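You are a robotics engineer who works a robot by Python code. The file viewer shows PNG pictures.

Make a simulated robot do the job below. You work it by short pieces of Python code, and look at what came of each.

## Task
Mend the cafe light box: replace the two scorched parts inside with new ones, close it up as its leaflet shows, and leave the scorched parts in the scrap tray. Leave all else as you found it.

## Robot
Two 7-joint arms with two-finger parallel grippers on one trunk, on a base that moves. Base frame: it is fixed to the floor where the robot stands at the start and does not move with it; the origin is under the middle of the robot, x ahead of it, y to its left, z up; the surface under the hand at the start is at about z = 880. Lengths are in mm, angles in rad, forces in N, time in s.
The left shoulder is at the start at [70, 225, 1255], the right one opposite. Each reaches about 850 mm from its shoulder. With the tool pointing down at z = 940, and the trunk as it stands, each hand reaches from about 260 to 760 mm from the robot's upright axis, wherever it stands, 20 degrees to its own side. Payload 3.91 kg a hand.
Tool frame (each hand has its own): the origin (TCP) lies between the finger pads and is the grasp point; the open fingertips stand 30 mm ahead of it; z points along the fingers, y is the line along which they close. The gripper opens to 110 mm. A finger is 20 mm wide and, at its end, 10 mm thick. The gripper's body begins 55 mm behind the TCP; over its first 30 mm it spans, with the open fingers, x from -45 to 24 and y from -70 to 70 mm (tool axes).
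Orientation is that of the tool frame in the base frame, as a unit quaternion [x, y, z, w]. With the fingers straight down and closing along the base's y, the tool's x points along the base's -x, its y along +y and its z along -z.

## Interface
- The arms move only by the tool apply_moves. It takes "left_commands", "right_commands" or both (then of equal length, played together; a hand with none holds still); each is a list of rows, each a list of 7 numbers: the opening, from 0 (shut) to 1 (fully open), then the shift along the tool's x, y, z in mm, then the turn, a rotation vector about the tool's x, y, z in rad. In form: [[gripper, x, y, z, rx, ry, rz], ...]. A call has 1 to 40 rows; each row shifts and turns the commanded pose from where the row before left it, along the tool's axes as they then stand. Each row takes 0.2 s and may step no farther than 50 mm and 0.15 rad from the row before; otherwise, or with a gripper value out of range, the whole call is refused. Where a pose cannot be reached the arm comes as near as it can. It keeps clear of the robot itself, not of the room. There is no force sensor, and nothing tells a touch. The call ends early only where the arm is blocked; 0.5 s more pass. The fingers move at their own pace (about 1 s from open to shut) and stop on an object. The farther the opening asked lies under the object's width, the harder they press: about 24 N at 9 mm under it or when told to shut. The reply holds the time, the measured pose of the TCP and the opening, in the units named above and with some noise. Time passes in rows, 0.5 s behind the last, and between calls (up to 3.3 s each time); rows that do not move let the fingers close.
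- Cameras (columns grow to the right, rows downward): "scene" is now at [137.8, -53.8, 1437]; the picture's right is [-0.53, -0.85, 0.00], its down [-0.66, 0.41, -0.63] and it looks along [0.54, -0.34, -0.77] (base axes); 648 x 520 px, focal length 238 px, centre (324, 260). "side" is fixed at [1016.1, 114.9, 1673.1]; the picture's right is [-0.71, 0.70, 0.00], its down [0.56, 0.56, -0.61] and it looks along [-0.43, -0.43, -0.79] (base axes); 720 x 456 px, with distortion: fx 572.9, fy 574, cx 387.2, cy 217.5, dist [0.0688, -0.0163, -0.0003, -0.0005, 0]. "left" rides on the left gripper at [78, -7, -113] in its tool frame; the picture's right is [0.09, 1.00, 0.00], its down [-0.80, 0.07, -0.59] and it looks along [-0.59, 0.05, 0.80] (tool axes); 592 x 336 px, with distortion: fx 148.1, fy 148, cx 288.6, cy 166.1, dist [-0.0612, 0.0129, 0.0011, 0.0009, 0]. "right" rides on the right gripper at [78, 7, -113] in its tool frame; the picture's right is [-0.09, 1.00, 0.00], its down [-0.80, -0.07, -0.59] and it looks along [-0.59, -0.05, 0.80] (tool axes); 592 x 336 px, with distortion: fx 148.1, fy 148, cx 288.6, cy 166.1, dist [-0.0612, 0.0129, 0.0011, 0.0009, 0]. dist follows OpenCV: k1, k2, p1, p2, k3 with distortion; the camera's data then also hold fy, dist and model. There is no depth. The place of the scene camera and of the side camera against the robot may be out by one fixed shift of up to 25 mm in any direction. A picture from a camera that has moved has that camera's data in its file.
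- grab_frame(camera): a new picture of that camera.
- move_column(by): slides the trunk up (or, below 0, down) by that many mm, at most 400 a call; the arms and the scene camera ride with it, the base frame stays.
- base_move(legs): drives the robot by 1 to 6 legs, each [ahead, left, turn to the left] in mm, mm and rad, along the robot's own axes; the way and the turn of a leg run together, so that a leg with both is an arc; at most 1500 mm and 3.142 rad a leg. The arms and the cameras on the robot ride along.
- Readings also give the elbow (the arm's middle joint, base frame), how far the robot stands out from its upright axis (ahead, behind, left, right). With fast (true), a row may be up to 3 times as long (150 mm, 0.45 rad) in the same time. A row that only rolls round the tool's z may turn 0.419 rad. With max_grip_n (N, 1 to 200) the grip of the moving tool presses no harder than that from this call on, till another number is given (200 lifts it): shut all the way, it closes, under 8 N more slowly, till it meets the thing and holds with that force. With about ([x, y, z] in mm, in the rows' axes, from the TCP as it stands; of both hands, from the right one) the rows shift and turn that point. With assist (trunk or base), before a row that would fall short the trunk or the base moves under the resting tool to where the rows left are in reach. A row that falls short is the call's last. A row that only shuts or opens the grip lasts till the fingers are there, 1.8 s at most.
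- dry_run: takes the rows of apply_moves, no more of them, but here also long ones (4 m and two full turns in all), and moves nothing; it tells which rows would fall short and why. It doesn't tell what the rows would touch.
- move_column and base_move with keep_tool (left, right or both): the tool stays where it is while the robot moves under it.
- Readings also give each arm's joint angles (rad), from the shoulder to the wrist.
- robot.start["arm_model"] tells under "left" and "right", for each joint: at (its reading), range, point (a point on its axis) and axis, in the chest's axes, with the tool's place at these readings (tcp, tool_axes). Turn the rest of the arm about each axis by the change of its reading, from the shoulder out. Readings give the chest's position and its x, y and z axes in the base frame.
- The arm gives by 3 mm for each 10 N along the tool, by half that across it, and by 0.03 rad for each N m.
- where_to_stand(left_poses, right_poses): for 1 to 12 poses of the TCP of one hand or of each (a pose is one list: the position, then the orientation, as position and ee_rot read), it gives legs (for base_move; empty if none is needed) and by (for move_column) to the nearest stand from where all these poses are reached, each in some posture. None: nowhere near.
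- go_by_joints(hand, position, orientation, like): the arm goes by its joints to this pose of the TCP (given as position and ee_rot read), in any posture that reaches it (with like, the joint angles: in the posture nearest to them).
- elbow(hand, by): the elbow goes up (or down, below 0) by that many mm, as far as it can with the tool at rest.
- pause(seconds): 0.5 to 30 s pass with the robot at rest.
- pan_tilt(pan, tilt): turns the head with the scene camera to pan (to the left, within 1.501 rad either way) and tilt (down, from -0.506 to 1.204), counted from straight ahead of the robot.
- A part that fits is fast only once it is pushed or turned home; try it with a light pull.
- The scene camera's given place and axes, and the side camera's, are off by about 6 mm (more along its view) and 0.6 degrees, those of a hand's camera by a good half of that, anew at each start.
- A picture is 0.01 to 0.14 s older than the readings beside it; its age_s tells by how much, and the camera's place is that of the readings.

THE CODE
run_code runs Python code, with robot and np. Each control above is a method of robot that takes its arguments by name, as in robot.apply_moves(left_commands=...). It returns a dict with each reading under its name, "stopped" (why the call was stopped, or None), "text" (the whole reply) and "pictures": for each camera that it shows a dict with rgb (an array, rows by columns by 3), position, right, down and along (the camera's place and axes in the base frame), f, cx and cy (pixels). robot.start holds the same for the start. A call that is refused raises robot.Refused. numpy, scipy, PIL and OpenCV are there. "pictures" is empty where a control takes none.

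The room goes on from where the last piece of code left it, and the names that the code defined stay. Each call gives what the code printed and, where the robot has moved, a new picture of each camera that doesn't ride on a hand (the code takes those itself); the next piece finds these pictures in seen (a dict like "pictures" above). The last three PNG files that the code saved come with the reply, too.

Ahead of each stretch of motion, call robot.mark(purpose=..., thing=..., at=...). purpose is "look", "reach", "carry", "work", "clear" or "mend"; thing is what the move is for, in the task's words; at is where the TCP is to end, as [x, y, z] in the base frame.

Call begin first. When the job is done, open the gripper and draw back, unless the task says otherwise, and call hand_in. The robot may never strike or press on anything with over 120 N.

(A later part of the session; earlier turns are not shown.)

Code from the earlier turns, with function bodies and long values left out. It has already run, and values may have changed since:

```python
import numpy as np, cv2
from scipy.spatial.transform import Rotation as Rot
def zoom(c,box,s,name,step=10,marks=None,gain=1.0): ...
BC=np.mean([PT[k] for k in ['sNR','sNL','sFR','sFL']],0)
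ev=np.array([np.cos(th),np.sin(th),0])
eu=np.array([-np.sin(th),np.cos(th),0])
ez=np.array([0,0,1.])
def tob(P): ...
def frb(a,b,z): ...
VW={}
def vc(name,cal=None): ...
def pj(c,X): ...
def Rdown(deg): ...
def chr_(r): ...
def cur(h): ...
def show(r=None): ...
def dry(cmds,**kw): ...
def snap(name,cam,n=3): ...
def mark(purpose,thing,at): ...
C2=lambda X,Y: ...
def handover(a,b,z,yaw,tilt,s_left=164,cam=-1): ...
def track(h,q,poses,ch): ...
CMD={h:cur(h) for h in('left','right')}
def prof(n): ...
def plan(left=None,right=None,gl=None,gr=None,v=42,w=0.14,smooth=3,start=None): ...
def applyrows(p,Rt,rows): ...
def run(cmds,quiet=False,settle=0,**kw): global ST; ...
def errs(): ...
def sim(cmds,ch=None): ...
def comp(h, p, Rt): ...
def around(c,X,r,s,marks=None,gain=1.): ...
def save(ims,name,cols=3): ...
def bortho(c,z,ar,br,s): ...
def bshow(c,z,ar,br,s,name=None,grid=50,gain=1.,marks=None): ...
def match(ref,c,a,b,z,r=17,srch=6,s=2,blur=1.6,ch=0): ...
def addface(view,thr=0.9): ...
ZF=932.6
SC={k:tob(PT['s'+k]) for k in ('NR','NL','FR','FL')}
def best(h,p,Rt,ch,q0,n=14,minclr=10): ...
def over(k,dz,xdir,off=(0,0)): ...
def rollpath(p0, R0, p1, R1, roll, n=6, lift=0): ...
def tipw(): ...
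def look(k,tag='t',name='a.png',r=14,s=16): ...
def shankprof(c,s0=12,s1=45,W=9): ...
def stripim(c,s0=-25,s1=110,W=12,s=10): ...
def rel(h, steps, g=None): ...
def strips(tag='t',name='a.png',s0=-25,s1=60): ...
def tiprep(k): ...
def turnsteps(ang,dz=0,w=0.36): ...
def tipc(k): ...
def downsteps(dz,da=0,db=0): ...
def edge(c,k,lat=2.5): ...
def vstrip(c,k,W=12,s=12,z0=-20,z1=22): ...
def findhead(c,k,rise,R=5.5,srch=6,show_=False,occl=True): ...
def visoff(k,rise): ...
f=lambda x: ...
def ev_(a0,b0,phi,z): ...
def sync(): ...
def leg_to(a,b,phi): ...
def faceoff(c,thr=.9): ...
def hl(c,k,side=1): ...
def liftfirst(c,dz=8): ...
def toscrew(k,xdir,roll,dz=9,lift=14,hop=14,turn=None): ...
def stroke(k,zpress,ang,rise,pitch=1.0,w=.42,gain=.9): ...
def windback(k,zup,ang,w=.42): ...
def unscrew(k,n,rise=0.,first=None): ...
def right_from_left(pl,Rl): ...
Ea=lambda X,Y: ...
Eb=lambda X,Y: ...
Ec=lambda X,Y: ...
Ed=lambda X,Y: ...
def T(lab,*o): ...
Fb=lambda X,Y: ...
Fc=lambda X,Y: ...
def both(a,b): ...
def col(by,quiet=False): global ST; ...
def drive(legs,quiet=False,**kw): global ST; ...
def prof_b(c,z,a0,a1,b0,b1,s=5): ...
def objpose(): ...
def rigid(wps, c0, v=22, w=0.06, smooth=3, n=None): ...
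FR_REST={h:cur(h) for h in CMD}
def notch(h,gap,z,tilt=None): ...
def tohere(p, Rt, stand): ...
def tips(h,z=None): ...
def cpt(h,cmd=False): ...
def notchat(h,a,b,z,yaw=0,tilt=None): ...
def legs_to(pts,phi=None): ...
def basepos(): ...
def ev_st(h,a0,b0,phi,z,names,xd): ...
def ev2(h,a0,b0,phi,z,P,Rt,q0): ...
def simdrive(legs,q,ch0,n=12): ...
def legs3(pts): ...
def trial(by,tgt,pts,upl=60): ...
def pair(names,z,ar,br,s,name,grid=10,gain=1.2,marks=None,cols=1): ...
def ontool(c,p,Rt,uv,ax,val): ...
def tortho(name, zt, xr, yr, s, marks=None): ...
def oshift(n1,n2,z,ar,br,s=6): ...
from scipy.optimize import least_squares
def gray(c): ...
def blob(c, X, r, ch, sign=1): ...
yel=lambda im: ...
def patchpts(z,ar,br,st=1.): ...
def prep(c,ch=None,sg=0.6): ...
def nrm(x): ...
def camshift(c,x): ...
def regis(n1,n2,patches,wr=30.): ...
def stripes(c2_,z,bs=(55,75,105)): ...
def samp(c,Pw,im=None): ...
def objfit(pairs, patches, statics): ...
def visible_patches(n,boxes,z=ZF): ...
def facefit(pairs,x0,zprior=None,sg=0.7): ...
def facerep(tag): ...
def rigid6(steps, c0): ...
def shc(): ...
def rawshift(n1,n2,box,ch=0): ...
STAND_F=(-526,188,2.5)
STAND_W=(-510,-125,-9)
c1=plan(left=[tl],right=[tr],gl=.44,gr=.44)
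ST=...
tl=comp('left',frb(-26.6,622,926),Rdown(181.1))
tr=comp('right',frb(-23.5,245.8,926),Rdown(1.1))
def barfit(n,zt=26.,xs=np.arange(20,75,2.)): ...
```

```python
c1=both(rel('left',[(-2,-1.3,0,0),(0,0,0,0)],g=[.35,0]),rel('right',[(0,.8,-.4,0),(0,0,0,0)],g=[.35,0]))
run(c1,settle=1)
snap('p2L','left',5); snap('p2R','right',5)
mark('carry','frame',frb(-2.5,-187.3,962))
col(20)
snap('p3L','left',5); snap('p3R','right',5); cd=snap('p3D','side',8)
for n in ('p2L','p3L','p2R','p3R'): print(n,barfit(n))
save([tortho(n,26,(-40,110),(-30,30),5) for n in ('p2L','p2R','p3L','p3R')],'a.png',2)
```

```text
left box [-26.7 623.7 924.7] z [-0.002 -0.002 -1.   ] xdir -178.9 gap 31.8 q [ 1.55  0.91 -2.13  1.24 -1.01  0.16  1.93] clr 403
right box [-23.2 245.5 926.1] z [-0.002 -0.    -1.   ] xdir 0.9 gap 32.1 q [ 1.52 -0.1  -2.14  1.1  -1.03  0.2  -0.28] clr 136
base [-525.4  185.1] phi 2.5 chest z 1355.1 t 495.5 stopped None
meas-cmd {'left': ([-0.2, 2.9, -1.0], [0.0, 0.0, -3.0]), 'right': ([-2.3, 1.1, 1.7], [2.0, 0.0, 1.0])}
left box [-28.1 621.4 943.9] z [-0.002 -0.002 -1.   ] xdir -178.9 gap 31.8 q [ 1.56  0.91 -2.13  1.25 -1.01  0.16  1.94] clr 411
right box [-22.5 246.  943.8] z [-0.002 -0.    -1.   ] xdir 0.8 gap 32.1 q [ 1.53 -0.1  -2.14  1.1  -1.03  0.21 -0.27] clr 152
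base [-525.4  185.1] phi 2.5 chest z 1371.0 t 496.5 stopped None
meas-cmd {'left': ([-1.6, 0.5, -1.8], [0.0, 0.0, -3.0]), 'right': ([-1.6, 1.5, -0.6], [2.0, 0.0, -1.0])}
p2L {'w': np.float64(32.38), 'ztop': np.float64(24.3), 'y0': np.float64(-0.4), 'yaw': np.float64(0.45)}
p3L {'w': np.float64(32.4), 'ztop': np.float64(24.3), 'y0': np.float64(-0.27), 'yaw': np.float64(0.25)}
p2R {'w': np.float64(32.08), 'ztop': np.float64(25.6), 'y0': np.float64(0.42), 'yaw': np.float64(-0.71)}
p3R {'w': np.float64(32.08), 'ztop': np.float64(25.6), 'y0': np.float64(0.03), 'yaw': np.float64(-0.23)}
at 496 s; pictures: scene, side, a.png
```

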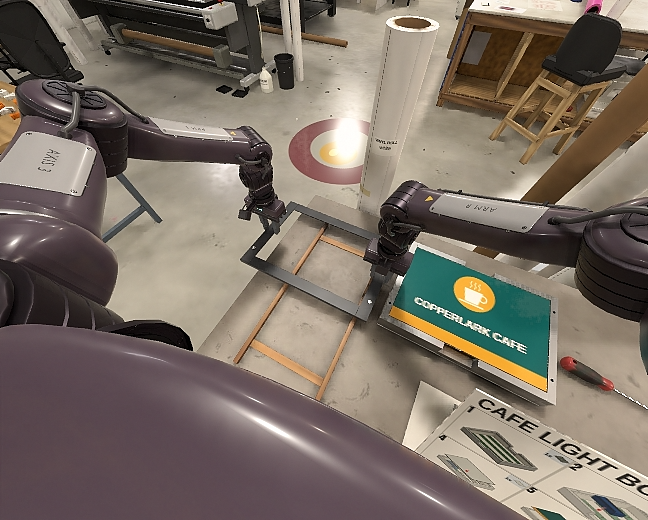

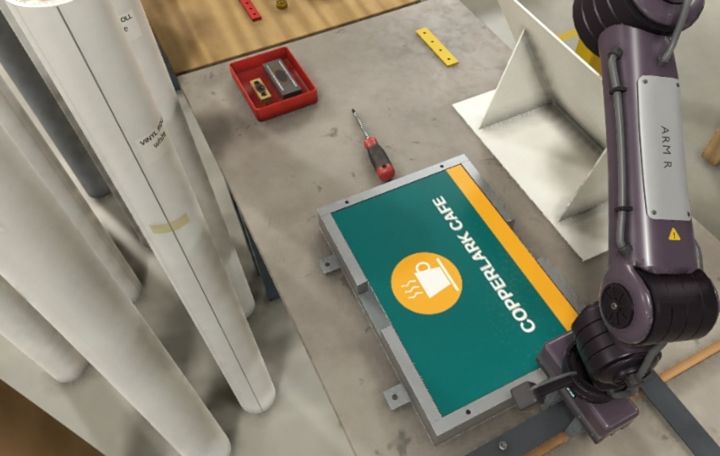

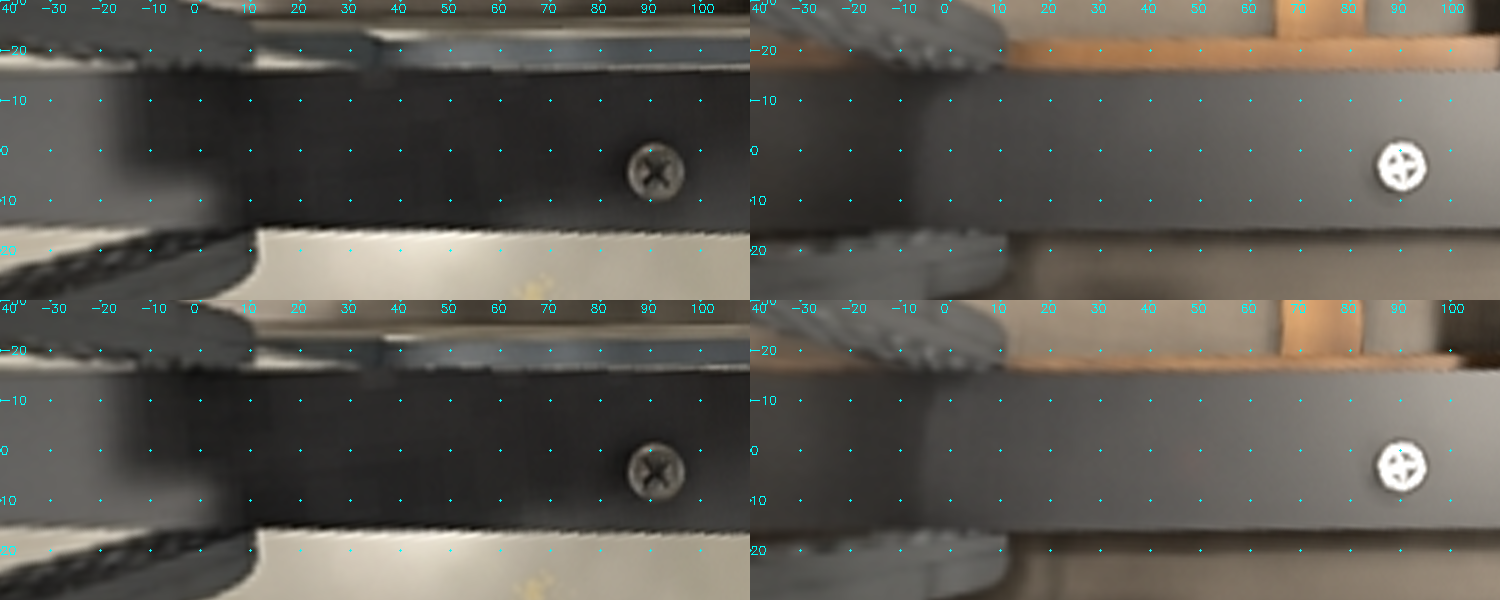

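```python
col(52,True)
lg=[leg_to(*STAND_W)]
simdrive(lg,{h:np.array(ST[h+'_joint angles']) for h in CMD},chr_(ST),n=6)
drive(lg)
ST=robot.pan_tilt(pan=0.4,tilt=1.0)
c0,y0=objpose(); print(tob(c0),y0)
snap('p4L','left',5); snap('p4R','right',5); cd=snap('p4D','side',8)
for n in ('p4L','p4R'): print(n,barfit(n))
def screwtool(n,zt):
    im=tortho(n,zt,(75,105),(-12,18),10); c=vc(n); p,Rt=VW[n]['p'],VW[n]['R']
    xs,ys=np.meshgrid(np.arange(82,100,.2),np.arange(-5,13,.2),indexing='ij'); g=prep(c,None,0.5); an=np.radians(np.arange(0,360,10))
    def ring(r):
        P_=p+np.stack([xs[...,None]+r*np.cos(an),ys[...,None]+r*np.sin(an),np.full(xs.shape+(36,),zt)],-1).reshape(-1,3)@Rt.T
        return samp(c,P_,g).reshape(xs.shape+(36,))
    best_=None
    for R_ in (4.6,5.0,5.4):
        d=ring(R_-.9)-ring(R_+.9); sc=(np.sign(d)*np.sqrt(np.abs(d))).mean(-1); i=np.unravel_index(sc.argmax(),sc.shape)
        if best_ is None or sc.max()>best_[2]: best_=(xs[i],ys[i],sc.max(),R_)
    return np.round(best_,2)
for n in ('f3L','f3R','p3L','p4L','p3R','p4R'): print(n,screwtool(n,19.))
```

```text
([-517.0, 123.0], 0, {'left': (384, [-2.0, 539.0, 1003.0]), 'right': (201, [-13.0, 162.0, 1003.0])}, 424)
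([-512.0, 61.0], -2, {'left': (338, [20.0, 456.0, 1003.0]), 'right': (202, [-6.0, 80.0, 1003.0])}, 483)
([-509.0, -1.0], -4, {'left': (298, [38.0, 372.0, 1003.0]), 'right': (202, [-3.0, -3.0, 1003.0])}, 543)
([-508.0, -63.0], -7, {'left': (265, [53.0, 287.0, 1003.0]), 'right': (199, [-3.0, -85.0, 1003.0])}, 605)
([-510.0, -125.0], -9, {'left': (238, [65.0, 202.0, 1003.0]), 'right': (195, [-6.0, -168.0, 1003.0])}, 666)
left box [ 66.1 203.6 998.6] z [-0.002 -0.    -1.   ] xdir 169.8 gap 31.8 q [ 1.56  0.91 -2.14  1.25 -1.01  0.16  1.94] clr 238
right box [  -4.6 -165.8  997.1] z [-0.002  0.002 -1.   ] xdir -10.4 gap 32.1 q [ 1.53 -0.09 -2.14  1.11 -1.03  0.21 -0.27] clr 194
base [-508.3 -123.5] phi -9.0 chest z 1424.1 t 500.5 stopped None
meas-cmd {'left': ([-1.1, -0.8, 0.9], [2.0, -0.0, 1.0]), 'right': ([-2.5, -0.3, 0.7], [4.0, 0.0, 3.0])}
[ 30.515  18.97  997.25 ] -10.562165785990794
p4L {'w': np.float64(33.87), 'ztop': np.float64(18.3), 'y0': np.float64(-3.74), 'yaw': np.float64(4.31)}
p4R {'w': np.float64(32.07), 'ztop': np.float64(25.7), 'y0': np.float64(-0.73), 'yaw': np.float64(0.98)}
f3L [91.2   4.    9.54  5.  ]
f3R [89.8  -3.4   7.96  5.  ]
p3L [90.6   3.6   7.37  5.4 ]
p4L [90.6  3.8 11.7  4.6]
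p3R [89.8   3.6  11.58  4.6 ]
p4R [89.8   3.6  12.02  4.6 ]
at 502 s; pictures: scene, side
```

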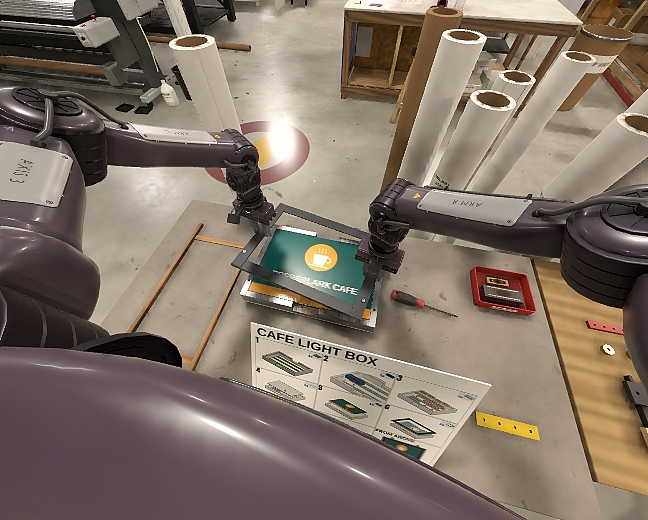

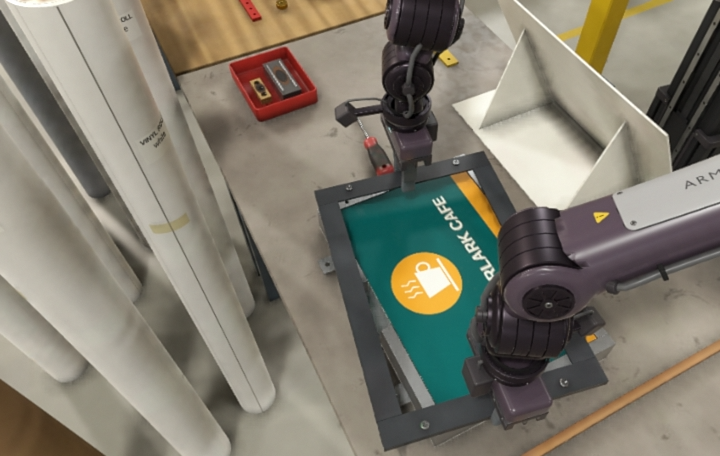

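```python
def frpose():
    pl,Rl=cur('left'); pr,Rr=cur('right'); A=tob(pl+Rl@[90.6,3.7,19]); B=tob(pr+Rr@[89.8,3.6,19])
    d=(A-B)[:2]; d0=(SC['NL']-SC['FR'])[:2]; yaw=np.degrees(np.arctan2(d[1],d[0])-np.arctan2(d0[1],d0[0]))
    return (A+B)/2,yaw,A-SC['NL'],B-SC['FR']
cen,yaw,eA,eB=frpose(); print(cen,yaw)
C0=(SC['NL']+SC['FR'])/2
c1=rigid([(frb(C0[0],C0[1],cen[2]-4),-yaw),(frb(C0[0],C0[1],956),-yaw)],frb(*cen),v=12,w=0.04); sim(c1)
if dry(c1):
    run(c1,settle=1); print([np.round(x,1) for x in frpose()])
    snap('p5L','left',5); snap('p5R','right',5); cd=snap('p5D','side',10)
    zf=(cur('left')[0][2]+cur('right')[0][2])/2-25.3
    save([bshow(cd,zf,(-160,160),(-220,220),2,None,20,gain=1.4,marks=[SC[k] for k in SC]),bshow(vc('f3D'),936.6,(-160,160),(-220,220),2,None,20,gain=1.4,marks=[SC[k] for k in SC])],'a.png',1)
```

```text
[ 30.051  18.877 978.225] -10.463270285283976
sim clearance {'left': 199, 'right': 182, 'both': 220, 'err': 0} [ 1.5   1.03 -2.11  1.49 -0.97  0.01  2.21] [ 1.5  -0.09 -2.23  1.05 -0.95  0.25 -0.48]
10 rows: every row is in reach
left box [ -1.3 189.9 976.5] z [-0.001  0.004 -1.   ] xdir -179.9 gap 31.8 q [ 1.49  1.06 -2.09  1.52 -0.98 -0.02  2.2 ] clr 198
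right box [  -3.3 -186.5  974.1] z [-0.002  0.002 -1.   ] xdir 0.0 gap 32.1 q [ 1.52 -0.07 -2.22  1.1  -0.96  0.22 -0.46] clr 184
base [-508.2 -123.4] phi -9.0 chest z 1424.4 t 504.5 stopped None
meas-cmd {'left': ([-1.9, 0.1, 1.0], [6.0, -1.0, -2.0]), 'right': ([-2.9, 0.1, -0.1], [4.0, 1.0, 2.0])}
[array([ -2.7,   1.7, 956.2]), np.float64(-0.2), array([ 0.1,  1.6, 17.6]), array([-1. ,  0.8, 15.5])]
at 505 s; pictures: scene, side, a.png
```

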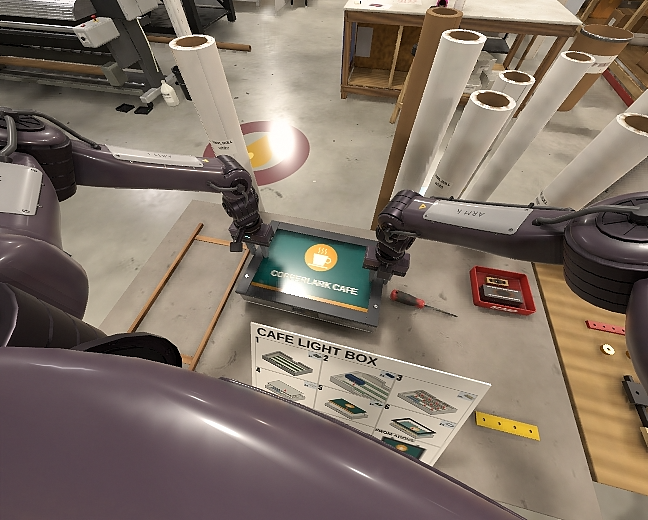

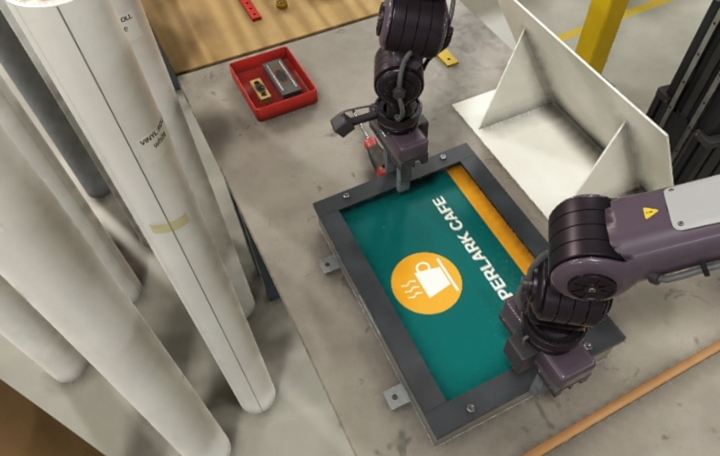

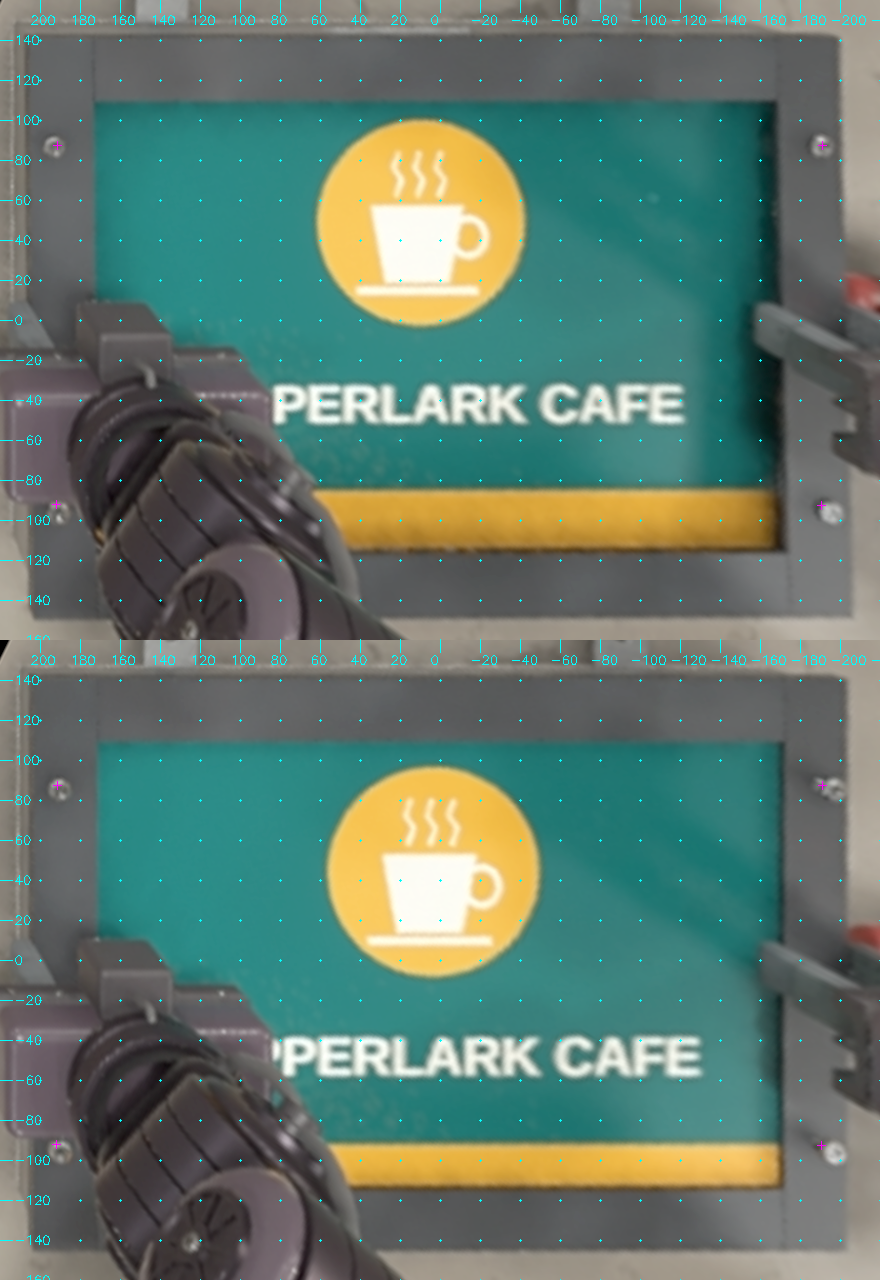

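```python
FC=np.array([-2.4,0.5,936.6])
def fr_edges(sel):
    # edge samples (point on frame top, outward normal), frame coordinates
    E=[]
    for side,ext,rng,ax in sel:
        for t in np.arange(rng[0],rng[1]+.1,8.):
            if ax=='a': E.append((np.array([side*ext,t,0.]),np.array([1.,0,0])))
            else: E.append((np.array([t,side*ext,0.]),np.array([0,1.,0])))
    return E
def frX(x,P_):
    Rd=Rot.from_rotvec(np.array(x[3:6])/180).as_matrix(); Q=P_@Rd.T+FC+x[:3]; return BC[None,:]*0+np.array([frb(*q) for q in np.atleast_2d(Q)])
def edge_meas(c,x,E,w=5,sg=.6):
    ims=[prep(c,k,sg) for k in range(3)]; out=[]
    for P_,n in E:
        s=np.arange(-w,w+.01,.1); t=np.cross(n,[0,0,1.]); g=0
        for dt in (-2,0,2):
            W=frX(x,P_+s[:,None]*n+dt*t); g=g+np.stack([samp(c,W,im) for im in ims],1)/3
        d=np.linalg.norm(np.gradient(g,axis=0),axis=1); i=d.argmax()
        if i<6 or i>len(s)-7 or d[i]<0.25: continue
        dd=np.clip(d-.7*d[i],0,None)*(np.abs(np.arange(len(s))-i)<20); s0=(dd*s).sum()/dd.sum()
        out.append((P_,n,pj(c,frX(x,P_+s0*n))))
    return out
def edge_res(c,x,M):
    if not M: return np.zeros(0)
    P_=np.array([m[0] for m in M]); N=np.array([m[1] for m in M]); U=np.array([m[2] for m in M]); Tt=np.cross(N,[0,0,1.])
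    u0=pj(c,frX(x,P_)); ut=pj(c,frX(x,P_+Tt))-u0; un=pj(c,frX(x,P_+N))-u0; nn=np.stack([-ut[:,1],ut[:,0]],1); return ((U-u0)*nn).sum(1)/(un*nn).sum(1)
ims=[]
for n in ('p5L','p5R'):
    c=vc(n); ims.append(zoom(c,(0,0,592,220),2.3,None,40,gain=1.4))
save(ims,'a.png',1)
save([tortho(n,25.5,(-40,110),(-30,30),5) for n in ('p3L','p3R','p5L','p5R')],'b.png',2)
zoom(snap('p5S','scene',6),(225,200,400,340),7,'c.png',20,gain=1.3)
```

```text
at 505 s; pictures: a.png, b.png, c.png
```

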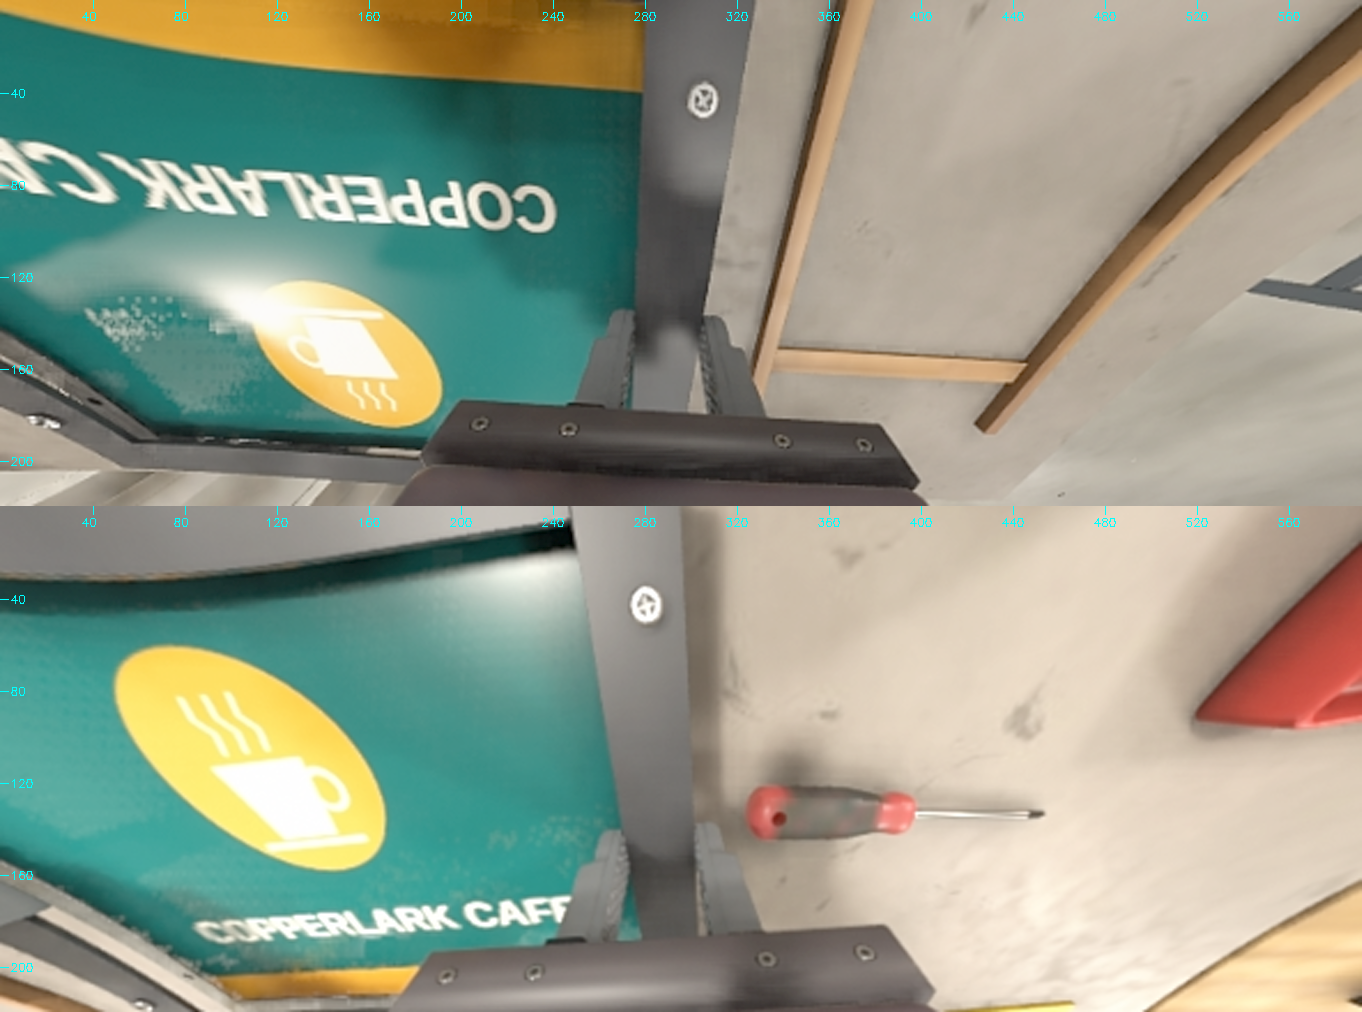

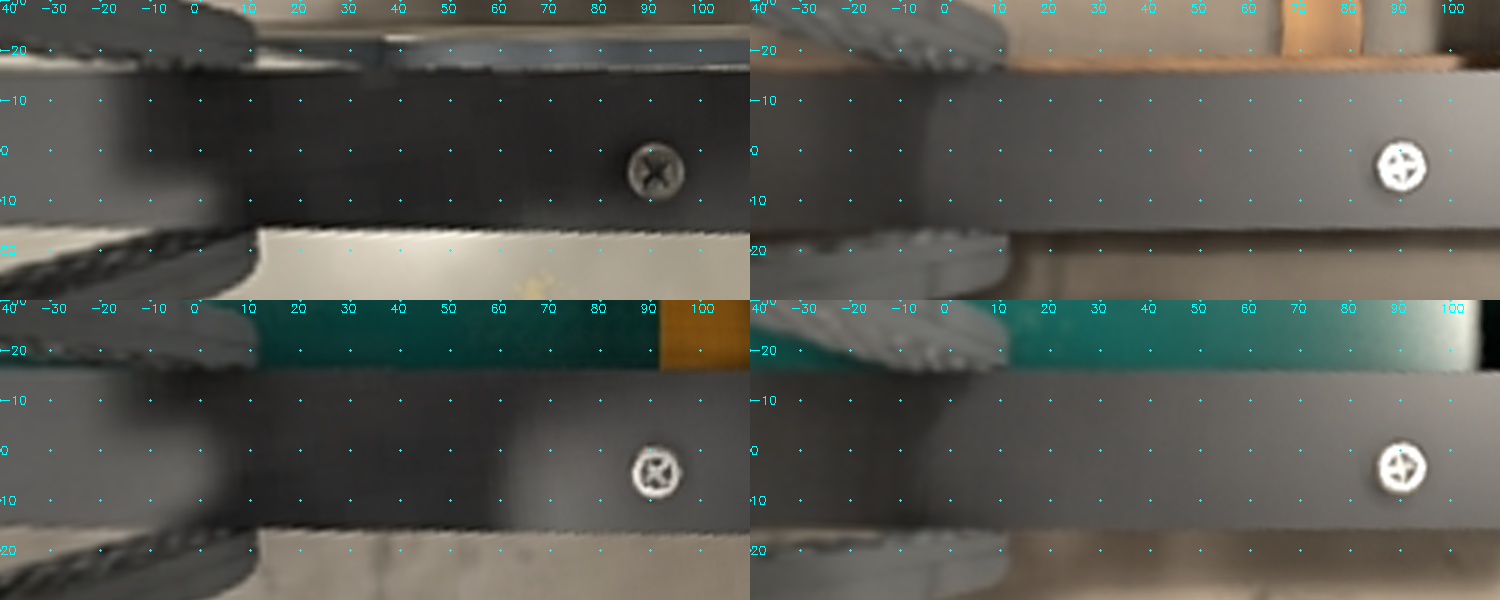

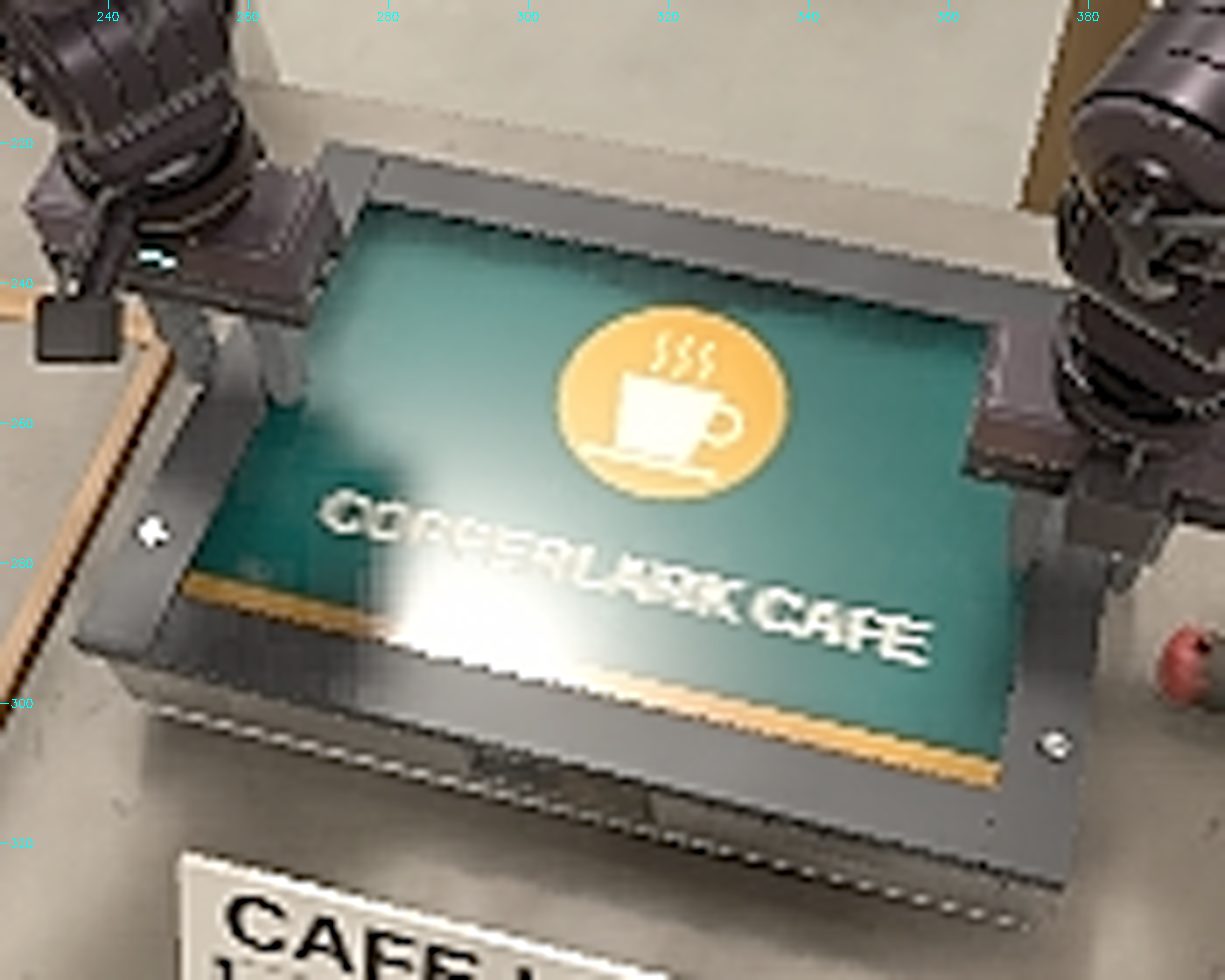

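```python
def regface(n2,boxes,ref='p0D',ch=0):
    c1_,c2_=vc(ref),vc(n2); Ps=[patchpts(ZF,ar,br,1.5) for ar,br in boxes]; x0=np.zeros(6)
    for sg in (1.5,0.7):
        i1,i2=prep(c1_,ch,sg),prep(c2_,ch,sg); ref_=[nrm(samp(c1_,P_,i1)) for P_ in Ps]
        def f(x):
            c=camshift(c2_,x*[1,1,1,.01,.01,.01]); return np.r_[np.concatenate([(nrm(samp(c,P_,i2))-r)/np.sqrt(len(r))*30 for P_,r in zip(Ps,ref_)]),x[:3]*.3,x[3:]*3]
        r=least_squares(f,x0,jac='3-point',loss='soft_l1',f_scale=.5); x0=r.x
    B=np.stack([ev,eu,ez]); print('  reg',n2,(B@x0[:3]).round(1),(B@x0[3:]*10).round(0),round(np.sqrt(2*r.cost/len(Ps))/30,2)); return camshift(c2_,x0*[1,1,1,.01,.01,.01])
RB={'L':[((-66,-36),(60,140)),((-66,-36),(-20,60)),((-100,-86),(20,120)),((10,90),(10,58))],'R':[((0,100),(-55,0)),((0,100),(0,55)),((-66,-36),(-135,-40)),((-66,-36),(-40,60))]}
SEL={'L':[(1,171,(-100,-20),'b'),(1,203,(-100,-20),'b'),(1,144,(-180,-20),'a')],
     'R':[(-1,171,(16,100),'b'),(-1,203,(16,100),'b'),(1,112,(-160,60),'a')],
     'D':[(1,112,(-160,160),'a'),(1,171,(20,104),'b'),(-1,203,(30,136),'b'),(-1,203,(-136,-90),'b'),(-1,144,(-195,20),'a')]}
def frfit(cams,x0,show_=False):
    x=np.array(x0,float)
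    for w in (7,4,3):
        Ms=[(c,edge_meas(c,x,fr_edges(SEL[k]),w)) for k,c in cams]
        r=least_squares(lambda x:np.concatenate([edge_res(c,x,M) for c,M in Ms]),x,loss='soft_l1',f_scale=.3); x=r.x
    if show_:
        for (k,c),(_,M) in zip(cams,Ms): print('  ',k,edge_res(c,x,M).round(1))
    return x.round(2)
cL=regface('p5L',RB['L']); cR=regface('p5R',RB['R'])
x5=frfit([('L',cL),('R',cR),('D',vc('p5D'))],[0,1,13.5,0,5,0],True); print('now',x5)
SEL['R0']=[(-1,171,(-100,-20),'b'),(-1,203,(-100,-20),'b')]
x3=frfit([('L',vc('f3L')),('R0',vc('f3R')),('D',vc('f3D'))],[0,0,0,0,0,0],True); print('ref',x3)
M=edge_meas(vc('f3D'),np.zeros(6),fr_edges(SEL['D']),3); print(edge_res(vc('f3D'),np.zeros(6),M).round(1))
```

```text
reg p5L [-0.3  0.  -1.4] [-5. -3.  1.] 0.26
  reg p5R [0.6 0.5 2.3] [-2. -1.  1.] 0.2
   L [ 1.1  1.   1.1  1.   1.   0.7  0.9  0.9  0.7  0.6  0.7  1.5  1.4  1.3  1.5  1.3  1.2  1.1  1.   1.1  1.1  0.9 -2.   0.5  0.1 -0.6 -1.  -0.  -0.2
 -0.8  0.1  0.4 -0.  -0.1  0.7  0.3 -0.7  0.4 -0.1 -0.1  1.2  0.7 -0.2]
   R [-0.4 -0.5 -0.6 -0.5 -0.5 -0.7 -0.7 -0.8 -0.8 -1.2 -0.4 -0.6 -0.5 -0.6 -0.6 -0.9 -0.6 -0.4 -0.7 -0.5 -0.6 -0.6  0.7  0.7  0.7  0.6  0.6  0.7  0.6
  0.6  0.6  0.6 -0.1  0.1  0.3  0.  -0.6 -0.6 -0.6 -0.6 -0.6 -0.5 -0.6 -0.7 -1.  -1.4 -1.9]
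   D [-0.2 -0.1 -0.2 -0.  -0.2  0.1 -0.  -0.  -0.1 -0.2 -0.2 -0.2 -0.2 -0.1 -0.2 -0.2 -0.  -0.2 -0.  -0.1 -0.1 -0.2 -0.   0.1  0.  -0.  -0.2 -0.  -0.1
  0.   0.   0.1  0.  -0.   0.   0.   0.2  0.  -0.   0.1  0.  -0.1  0.1  0.2  0.2  0.1  0.2  0.1  0.1  0.1  0.   0.2 -0.3 -1.  -0.3  0.  -0.1  0.
  0.2 -0.   0.   0.2  0.1  0.   0.2  0.1 -0.5 -0.7 -0.6 -0.5 -0.5 -0.8  0.2  0.4  0.   0.3  0.3  0.1  0.2  0.3  0.3  0.2  0.3  0.2  0.1  0.2  0.1
  0.1 -0.   0.1  0.2 -0.   0.  -0.   0.1  0.  -0.  -0.2 -0.1]
now [-0.25  0.8  14.24 -0.54  4.21  0.5 ]
   L [ 0.2  0.2  0.3  0.2  0.1  0.  -0.   0.1  0.  -0.2 -0.1  0.7  0.7  0.6  0.8  0.5  0.6  0.5  0.3  0.5  0.3  0.2  0.1  0.1 -0.5 -0.4 -0.3 -0.3 -0.3
 -0.5 -0.7 -0.5 -0.  -0.2 -0.2  0.1  0.   0.6  0.5  0.7  1.4  0.7  0.3]
   R0 [-0.3 -0.2 -0.5 -0.4 -0.6 -0.5 -0.4 -0.4 -0.2 -0.2 -0.3 -0.2 -0.2 -0.1 -0.2 -0.2 -0.1 -0.1 -0.2]
   D [-0.2 -0.1 -0.1 -0.1 -0.1 -0.  -0.3 -0.3 -0.2 -0.1 -0.2 -0.1 -0.2 -0.2 -0.  -0.1 -0.1 -0.1 -0.  -0.  -0.1 -0.1 -0.   0.   0.   0.  -0.1  0.2 -0.
  0.   0.   0.  -0.  -0.   0.   0.1  0.1  0.1  0.   0.1  0.   0.2  0.1  0.2  0.2  0.2  0.2  0.2  0.2  0.2  0.4  0.3 -0.3 -0.1 -0.3  0.   0.  -0.2
  0.1 -0.6 -0.3 -0.   0.2  0.2  0.   0.1 -0.8 -0.8 -0.6 -0.4 -0.8  0.2 -0.1  0.2  0.3  0.   0.  -0.   0.2  0.1  0.2  0.3  0.2  0.1  0.1  0.3  0.2
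  0.1  0.   0.   0.1  0.4 -0.   0.1  0.  -0.   0.1 -0.1  0. ]
ref [-0.18 -0.51 -0.53 -0.55 -1.52  0.23]
[-0.4 -0.3 -0.3 -0.3 -0.4 -0.2 -0.5 -0.5 -0.4 -0.3 -0.4 -0.4 -0.5 -0.4 -0.3 -0.4 -0.4 -0.4 -0.3 -0.3 -0.4 -0.4 -0.3 -0.3 -0.3 -0.3 -0.4 -0.1 -0.4
 -0.3 -0.3 -0.3 -0.4 -0.4 -0.3 -0.2 -0.2 -0.3 -0.3 -0.3 -0.4 -0.1 -0.1 -0.1 -0.1 -0.  -0.  -0.  -0.1 -0.1  0.   0.  -1.  -0.9 -1.1 -0.8 -0.9 -1.1
 -0.9 -1.7 -1.3 -1.1 -1.  -1.  -1.2 -1.2 -0.6 -0.7 -0.5 -0.4 -0.8  0.2  0.6  0.9  1.   0.8  0.8  0.8  1.   0.8  1.   1.1  1.   0.9  1.   1.1  1.
  0.9  0.9  0.9  1.   1.3  0.8  1.   0.9  0.8  0.9  0.8  0.9]
at 505 s; pictures: none, as the robot has not moved
```

```python
def frc(): return (cur('left')[0]+cur('right')[0])/2-ez*27
def frrep(tag,x0):
    snap(tag+'L','left',5); snap(tag+'R','right',5); snap(tag+'D','side',10)
    cL=regface(tag+'L',RB['L']); cR=regface(tag+'R',RB['R'])
    x=frfit([('L',cL),('R',cR),('D',vc(tag+'D'))],x0); print('frame vs ref',(x-x3).round(2),'hands',[np.round(v,1) for v in frpose()[2:]]); return x-x3
run(rigid6([(.1,-.5,-2.5,0,-.009,0),(.1,-.5,-3.5,0,-.009,0),(0,-.3,-3,0,-.007,0),(0,0,-2,0,0,0)],frc()),settle=1)
e=frrep('p6',[0,-.5,3.3,0,0,0])
```

```text
left box [ -1.5 189.2 963.7] z [ 0.02  -0.001 -1.   ] xdir -179.8 gap 31.8 q [ 1.46  1.06 -2.09  1.52 -0.94 -0.04  2.2 ] clr 198
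right box [  -4.  -187.2  963.8] z [ 0.022 -0.    -1.   ] xdir 0.0 gap 32.1 q [ 1.49 -0.07 -2.22  1.11 -0.93  0.18 -0.46] clr 176
base [-508.2 -123.4] phi -9.0 chest z 1424.4 t 505.7 stopped None
meas-cmd {'left': ([-1.6, 0.7, -0.8], [2.0, 3.0, 0.0]), 'right': ([-3.1, 0.7, 0.6], [2.0, 1.0, 2.0])}
  reg p6L [-1.2 -0.9 -0.4] [-4. -3. -1.] 0.26
  reg p6R [ 0.1 -0.4  1.2] [-1. -1. -0.] 0.2
frame vs ref [-0.61 -0.25  3.37 -0.12  1.53  0.13] hands [array([0.3, 0.6, 2.9]), array([-1.3, -0. ,  7.4])]
at 506 s; pictures: scene, side
```

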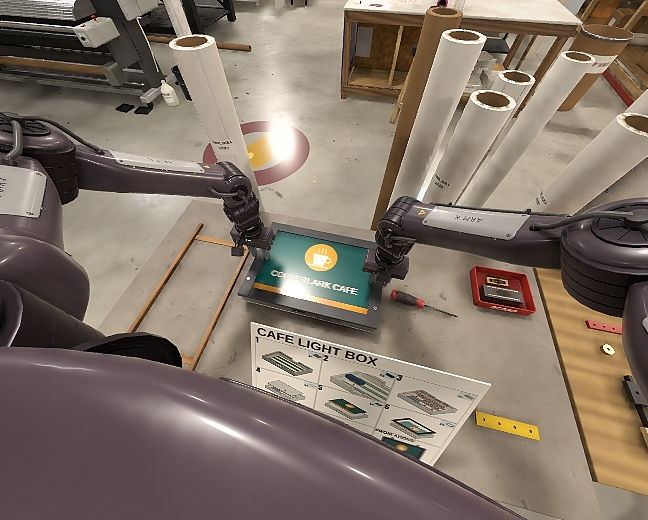

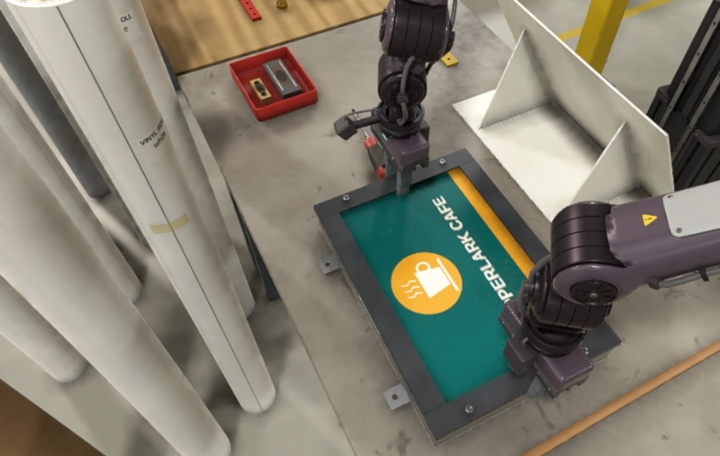

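```python
run(rigid6([(.4,.15,-1.5,0,0,0),(.2,.1,-1.5,0,0,0),(0,0,-1.2,0,0,0)],frc()),settle=1)
e=frrep('p7',x3)
for nm,(z,ar,br) in dict(FR=(944.6,(78,97),(-200,-181)),NR=(944.6,(-102,-83),(-200,-181)),FL=(944.6,(78,97),(182,201)),farL=(936.6,(100,120),(140,180)),farR=(936.6,(100,120),(-180,-140)),nearR=(936.6,(-150,-138),(-210,-170))).items():
    try: print(nm,oshift('f3D','p7D',z,ar,br))
    except Exception as ex: print(nm,'fail')
save([bshow(vc('p7D'),936.6,(-160,160),(-220,220),2,None,20,gain=1.4),bshow(vc('f3D'),936.6,(-160,160),(-220,220),2,None,20,gain=1.4)],'a.png',1)
```

```text
left box [ -0.9 188.3 962. ] z [ 0.019 -0.003 -1.   ] xdir -179.8 gap 31.8 q [ 1.49  1.04 -2.13  1.52 -0.92 -0.02  2.21] clr 199
right box [  -2.9 -187.   962.6] z [ 0.023 -0.002 -1.   ] xdir 0.0 gap 32.1 q [ 1.49 -0.08 -2.23  1.09 -0.94  0.19 -0.46] clr 173
base [-508.3 -123.4] phi -9.0 chest z 1422.2 t 506.6 stopped None
meas-cmd {'left': ([-1.6, -0.5, 1.7], [-1.0, 5.0, 0.0]), 'right': ([-2.6, 0.7, 3.6], [-0.0, 1.0, 2.0])}
  reg p7L [-1.1  0.1 -1.3] [-4. -4. -1.] 0.25
  reg p7R [-0.1 -0.7  0.4] [-0.  0. -0.] 0.23
frame vs ref [ 0.23 -0.08  1.36 -0.04  1.61  0.21] hands [array([ 0.9, -0.4,  1.4]), array([-0.2,  0.2,  6.2])]
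FR (array([-0.16, -0.21], dtype=float32), 0.91)
NR (array([-0.19,  0.07], dtype=float32), 0.937)
FL (array([ 0.05, -0.4 ], dtype=float32), 0.952)
farL (array([-2.56, -0.46], dtype=float32), 0.756)
farR (array([0.33, 0.16], dtype=float32), 0.984)
nearR (array([-1.03, -2.18], dtype=float32), 0.985)
at 507 s; pictures: scene, side, a.png
```

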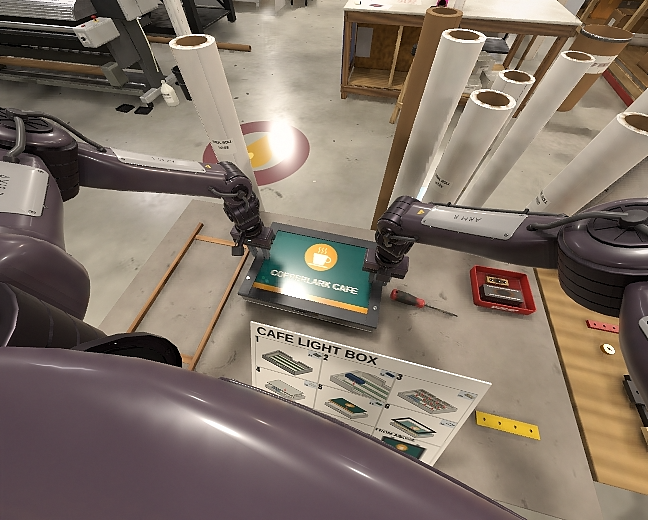

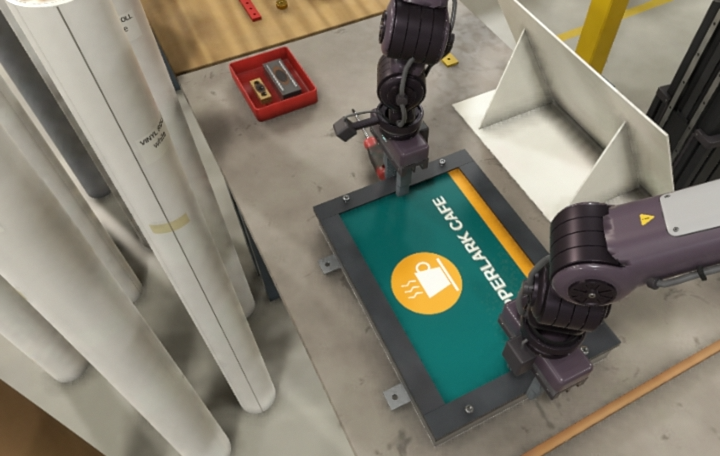

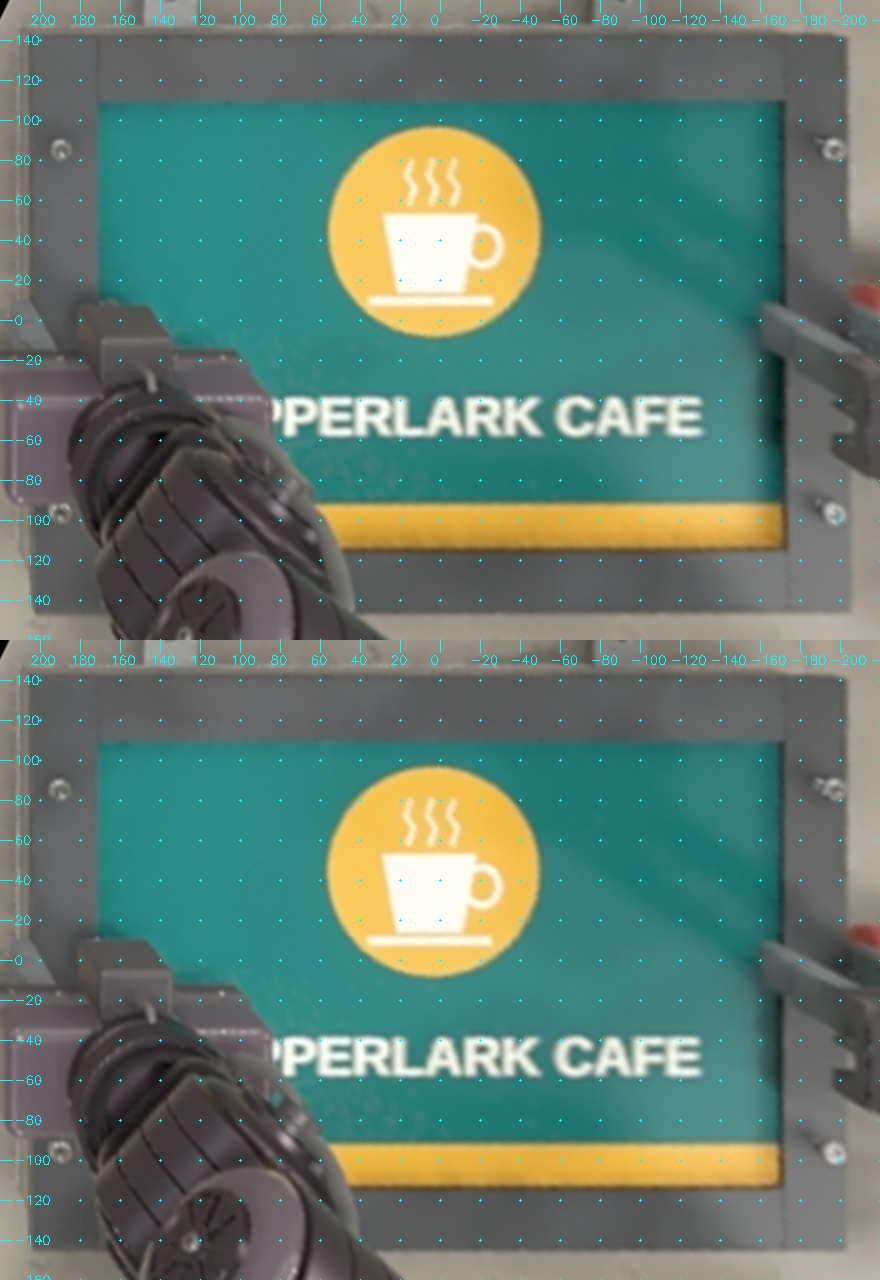

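```python
mark('clear','frame',cur('right')[0]+ez*60)
run({'left_commands':[[.37,0,0,-1,0,0,0],[.37,0,0,-5,0,0,0],[.40,0,0,-14,0,0,0]],'right_commands':[[.37,0,0,-1,0,0,0],[.37,0,0,-5,0,0,0],[.40,0,0,-14,0,0,0]]}) if 0 else None
run({'left_commands':[[.38,0,0,0,0,0,0]],'right_commands':[[.38,0,0,0,0,0,0]]})
e=frrep('p8',x3)
for nm,(z,ar,br) in dict(FR=(944.6,(78,97),(-200,-181)),NR=(944.6,(-102,-83),(-200,-181)),FL=(944.6,(78,97),(182,201)),farR=(936.6,(100,120),(-180,-140)),nearR=(936.6,(-150,-138),(-210,-170))).items():
    try: print(nm,oshift('f3D','p8D',z,ar,br))
    except Exception as ex: print(nm,'fail')
save([vstrip(vc(n),k) for n in ('f3D','p8D') for k in ('FL','FR','NR','NL')],'a.png',4)
```

```text
left box [ -1.4 186.8 961. ] z [ 0.027 -0.006 -1.   ] xdir -179.9 gap 42.0 q [ 1.49  1.04 -2.13  1.52 -0.91 -0.02  2.21] clr 197
right box [  -3.2 -186.4  962.6] z [ 0.028  0.005 -1.   ] xdir 0.1 gap 41.6 q [ 1.49 -0.08 -2.23  1.09 -0.93  0.18 -0.46] clr 172
base [-508.2 -123.4] phi -9.0 chest z 1422.8 t 507.6 stopped None
meas-cmd {'left': ([-2.1, -1.9, 0.7], [-3.0, -4.0, -2.0]), 'right': ([-3.0, 1.3, 3.6], [7.0, -4.0, 4.0])}
  reg p8L [-0.9 -0.7 -0.3] [-6. -2.  0.] 0.25
  reg p8R [0.1 0.1 0.4] [-1. -3. -0.] 0.28
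frame vs ref [ 0.14 -0.33 -0.54 -0.19  0.15  0.24] hands [array([ 0.6, -1.7, -0.4]), array([-0.4,  1.1,  6.7])]
FR (array([-0.03,  0.01], dtype=float32), 0.942)
NR (array([-0.28,  0.17], dtype=float32), 0.929)
FL (array([ 0.11, -0.36], dtype=float32), 0.958)
farR (array([0.33, 0.4 ], dtype=float32), 0.964)
nearR (array([ 0.6 , -0.03], dtype=float32), 0.959)
at 508 s; pictures: scene, side, a.png
```

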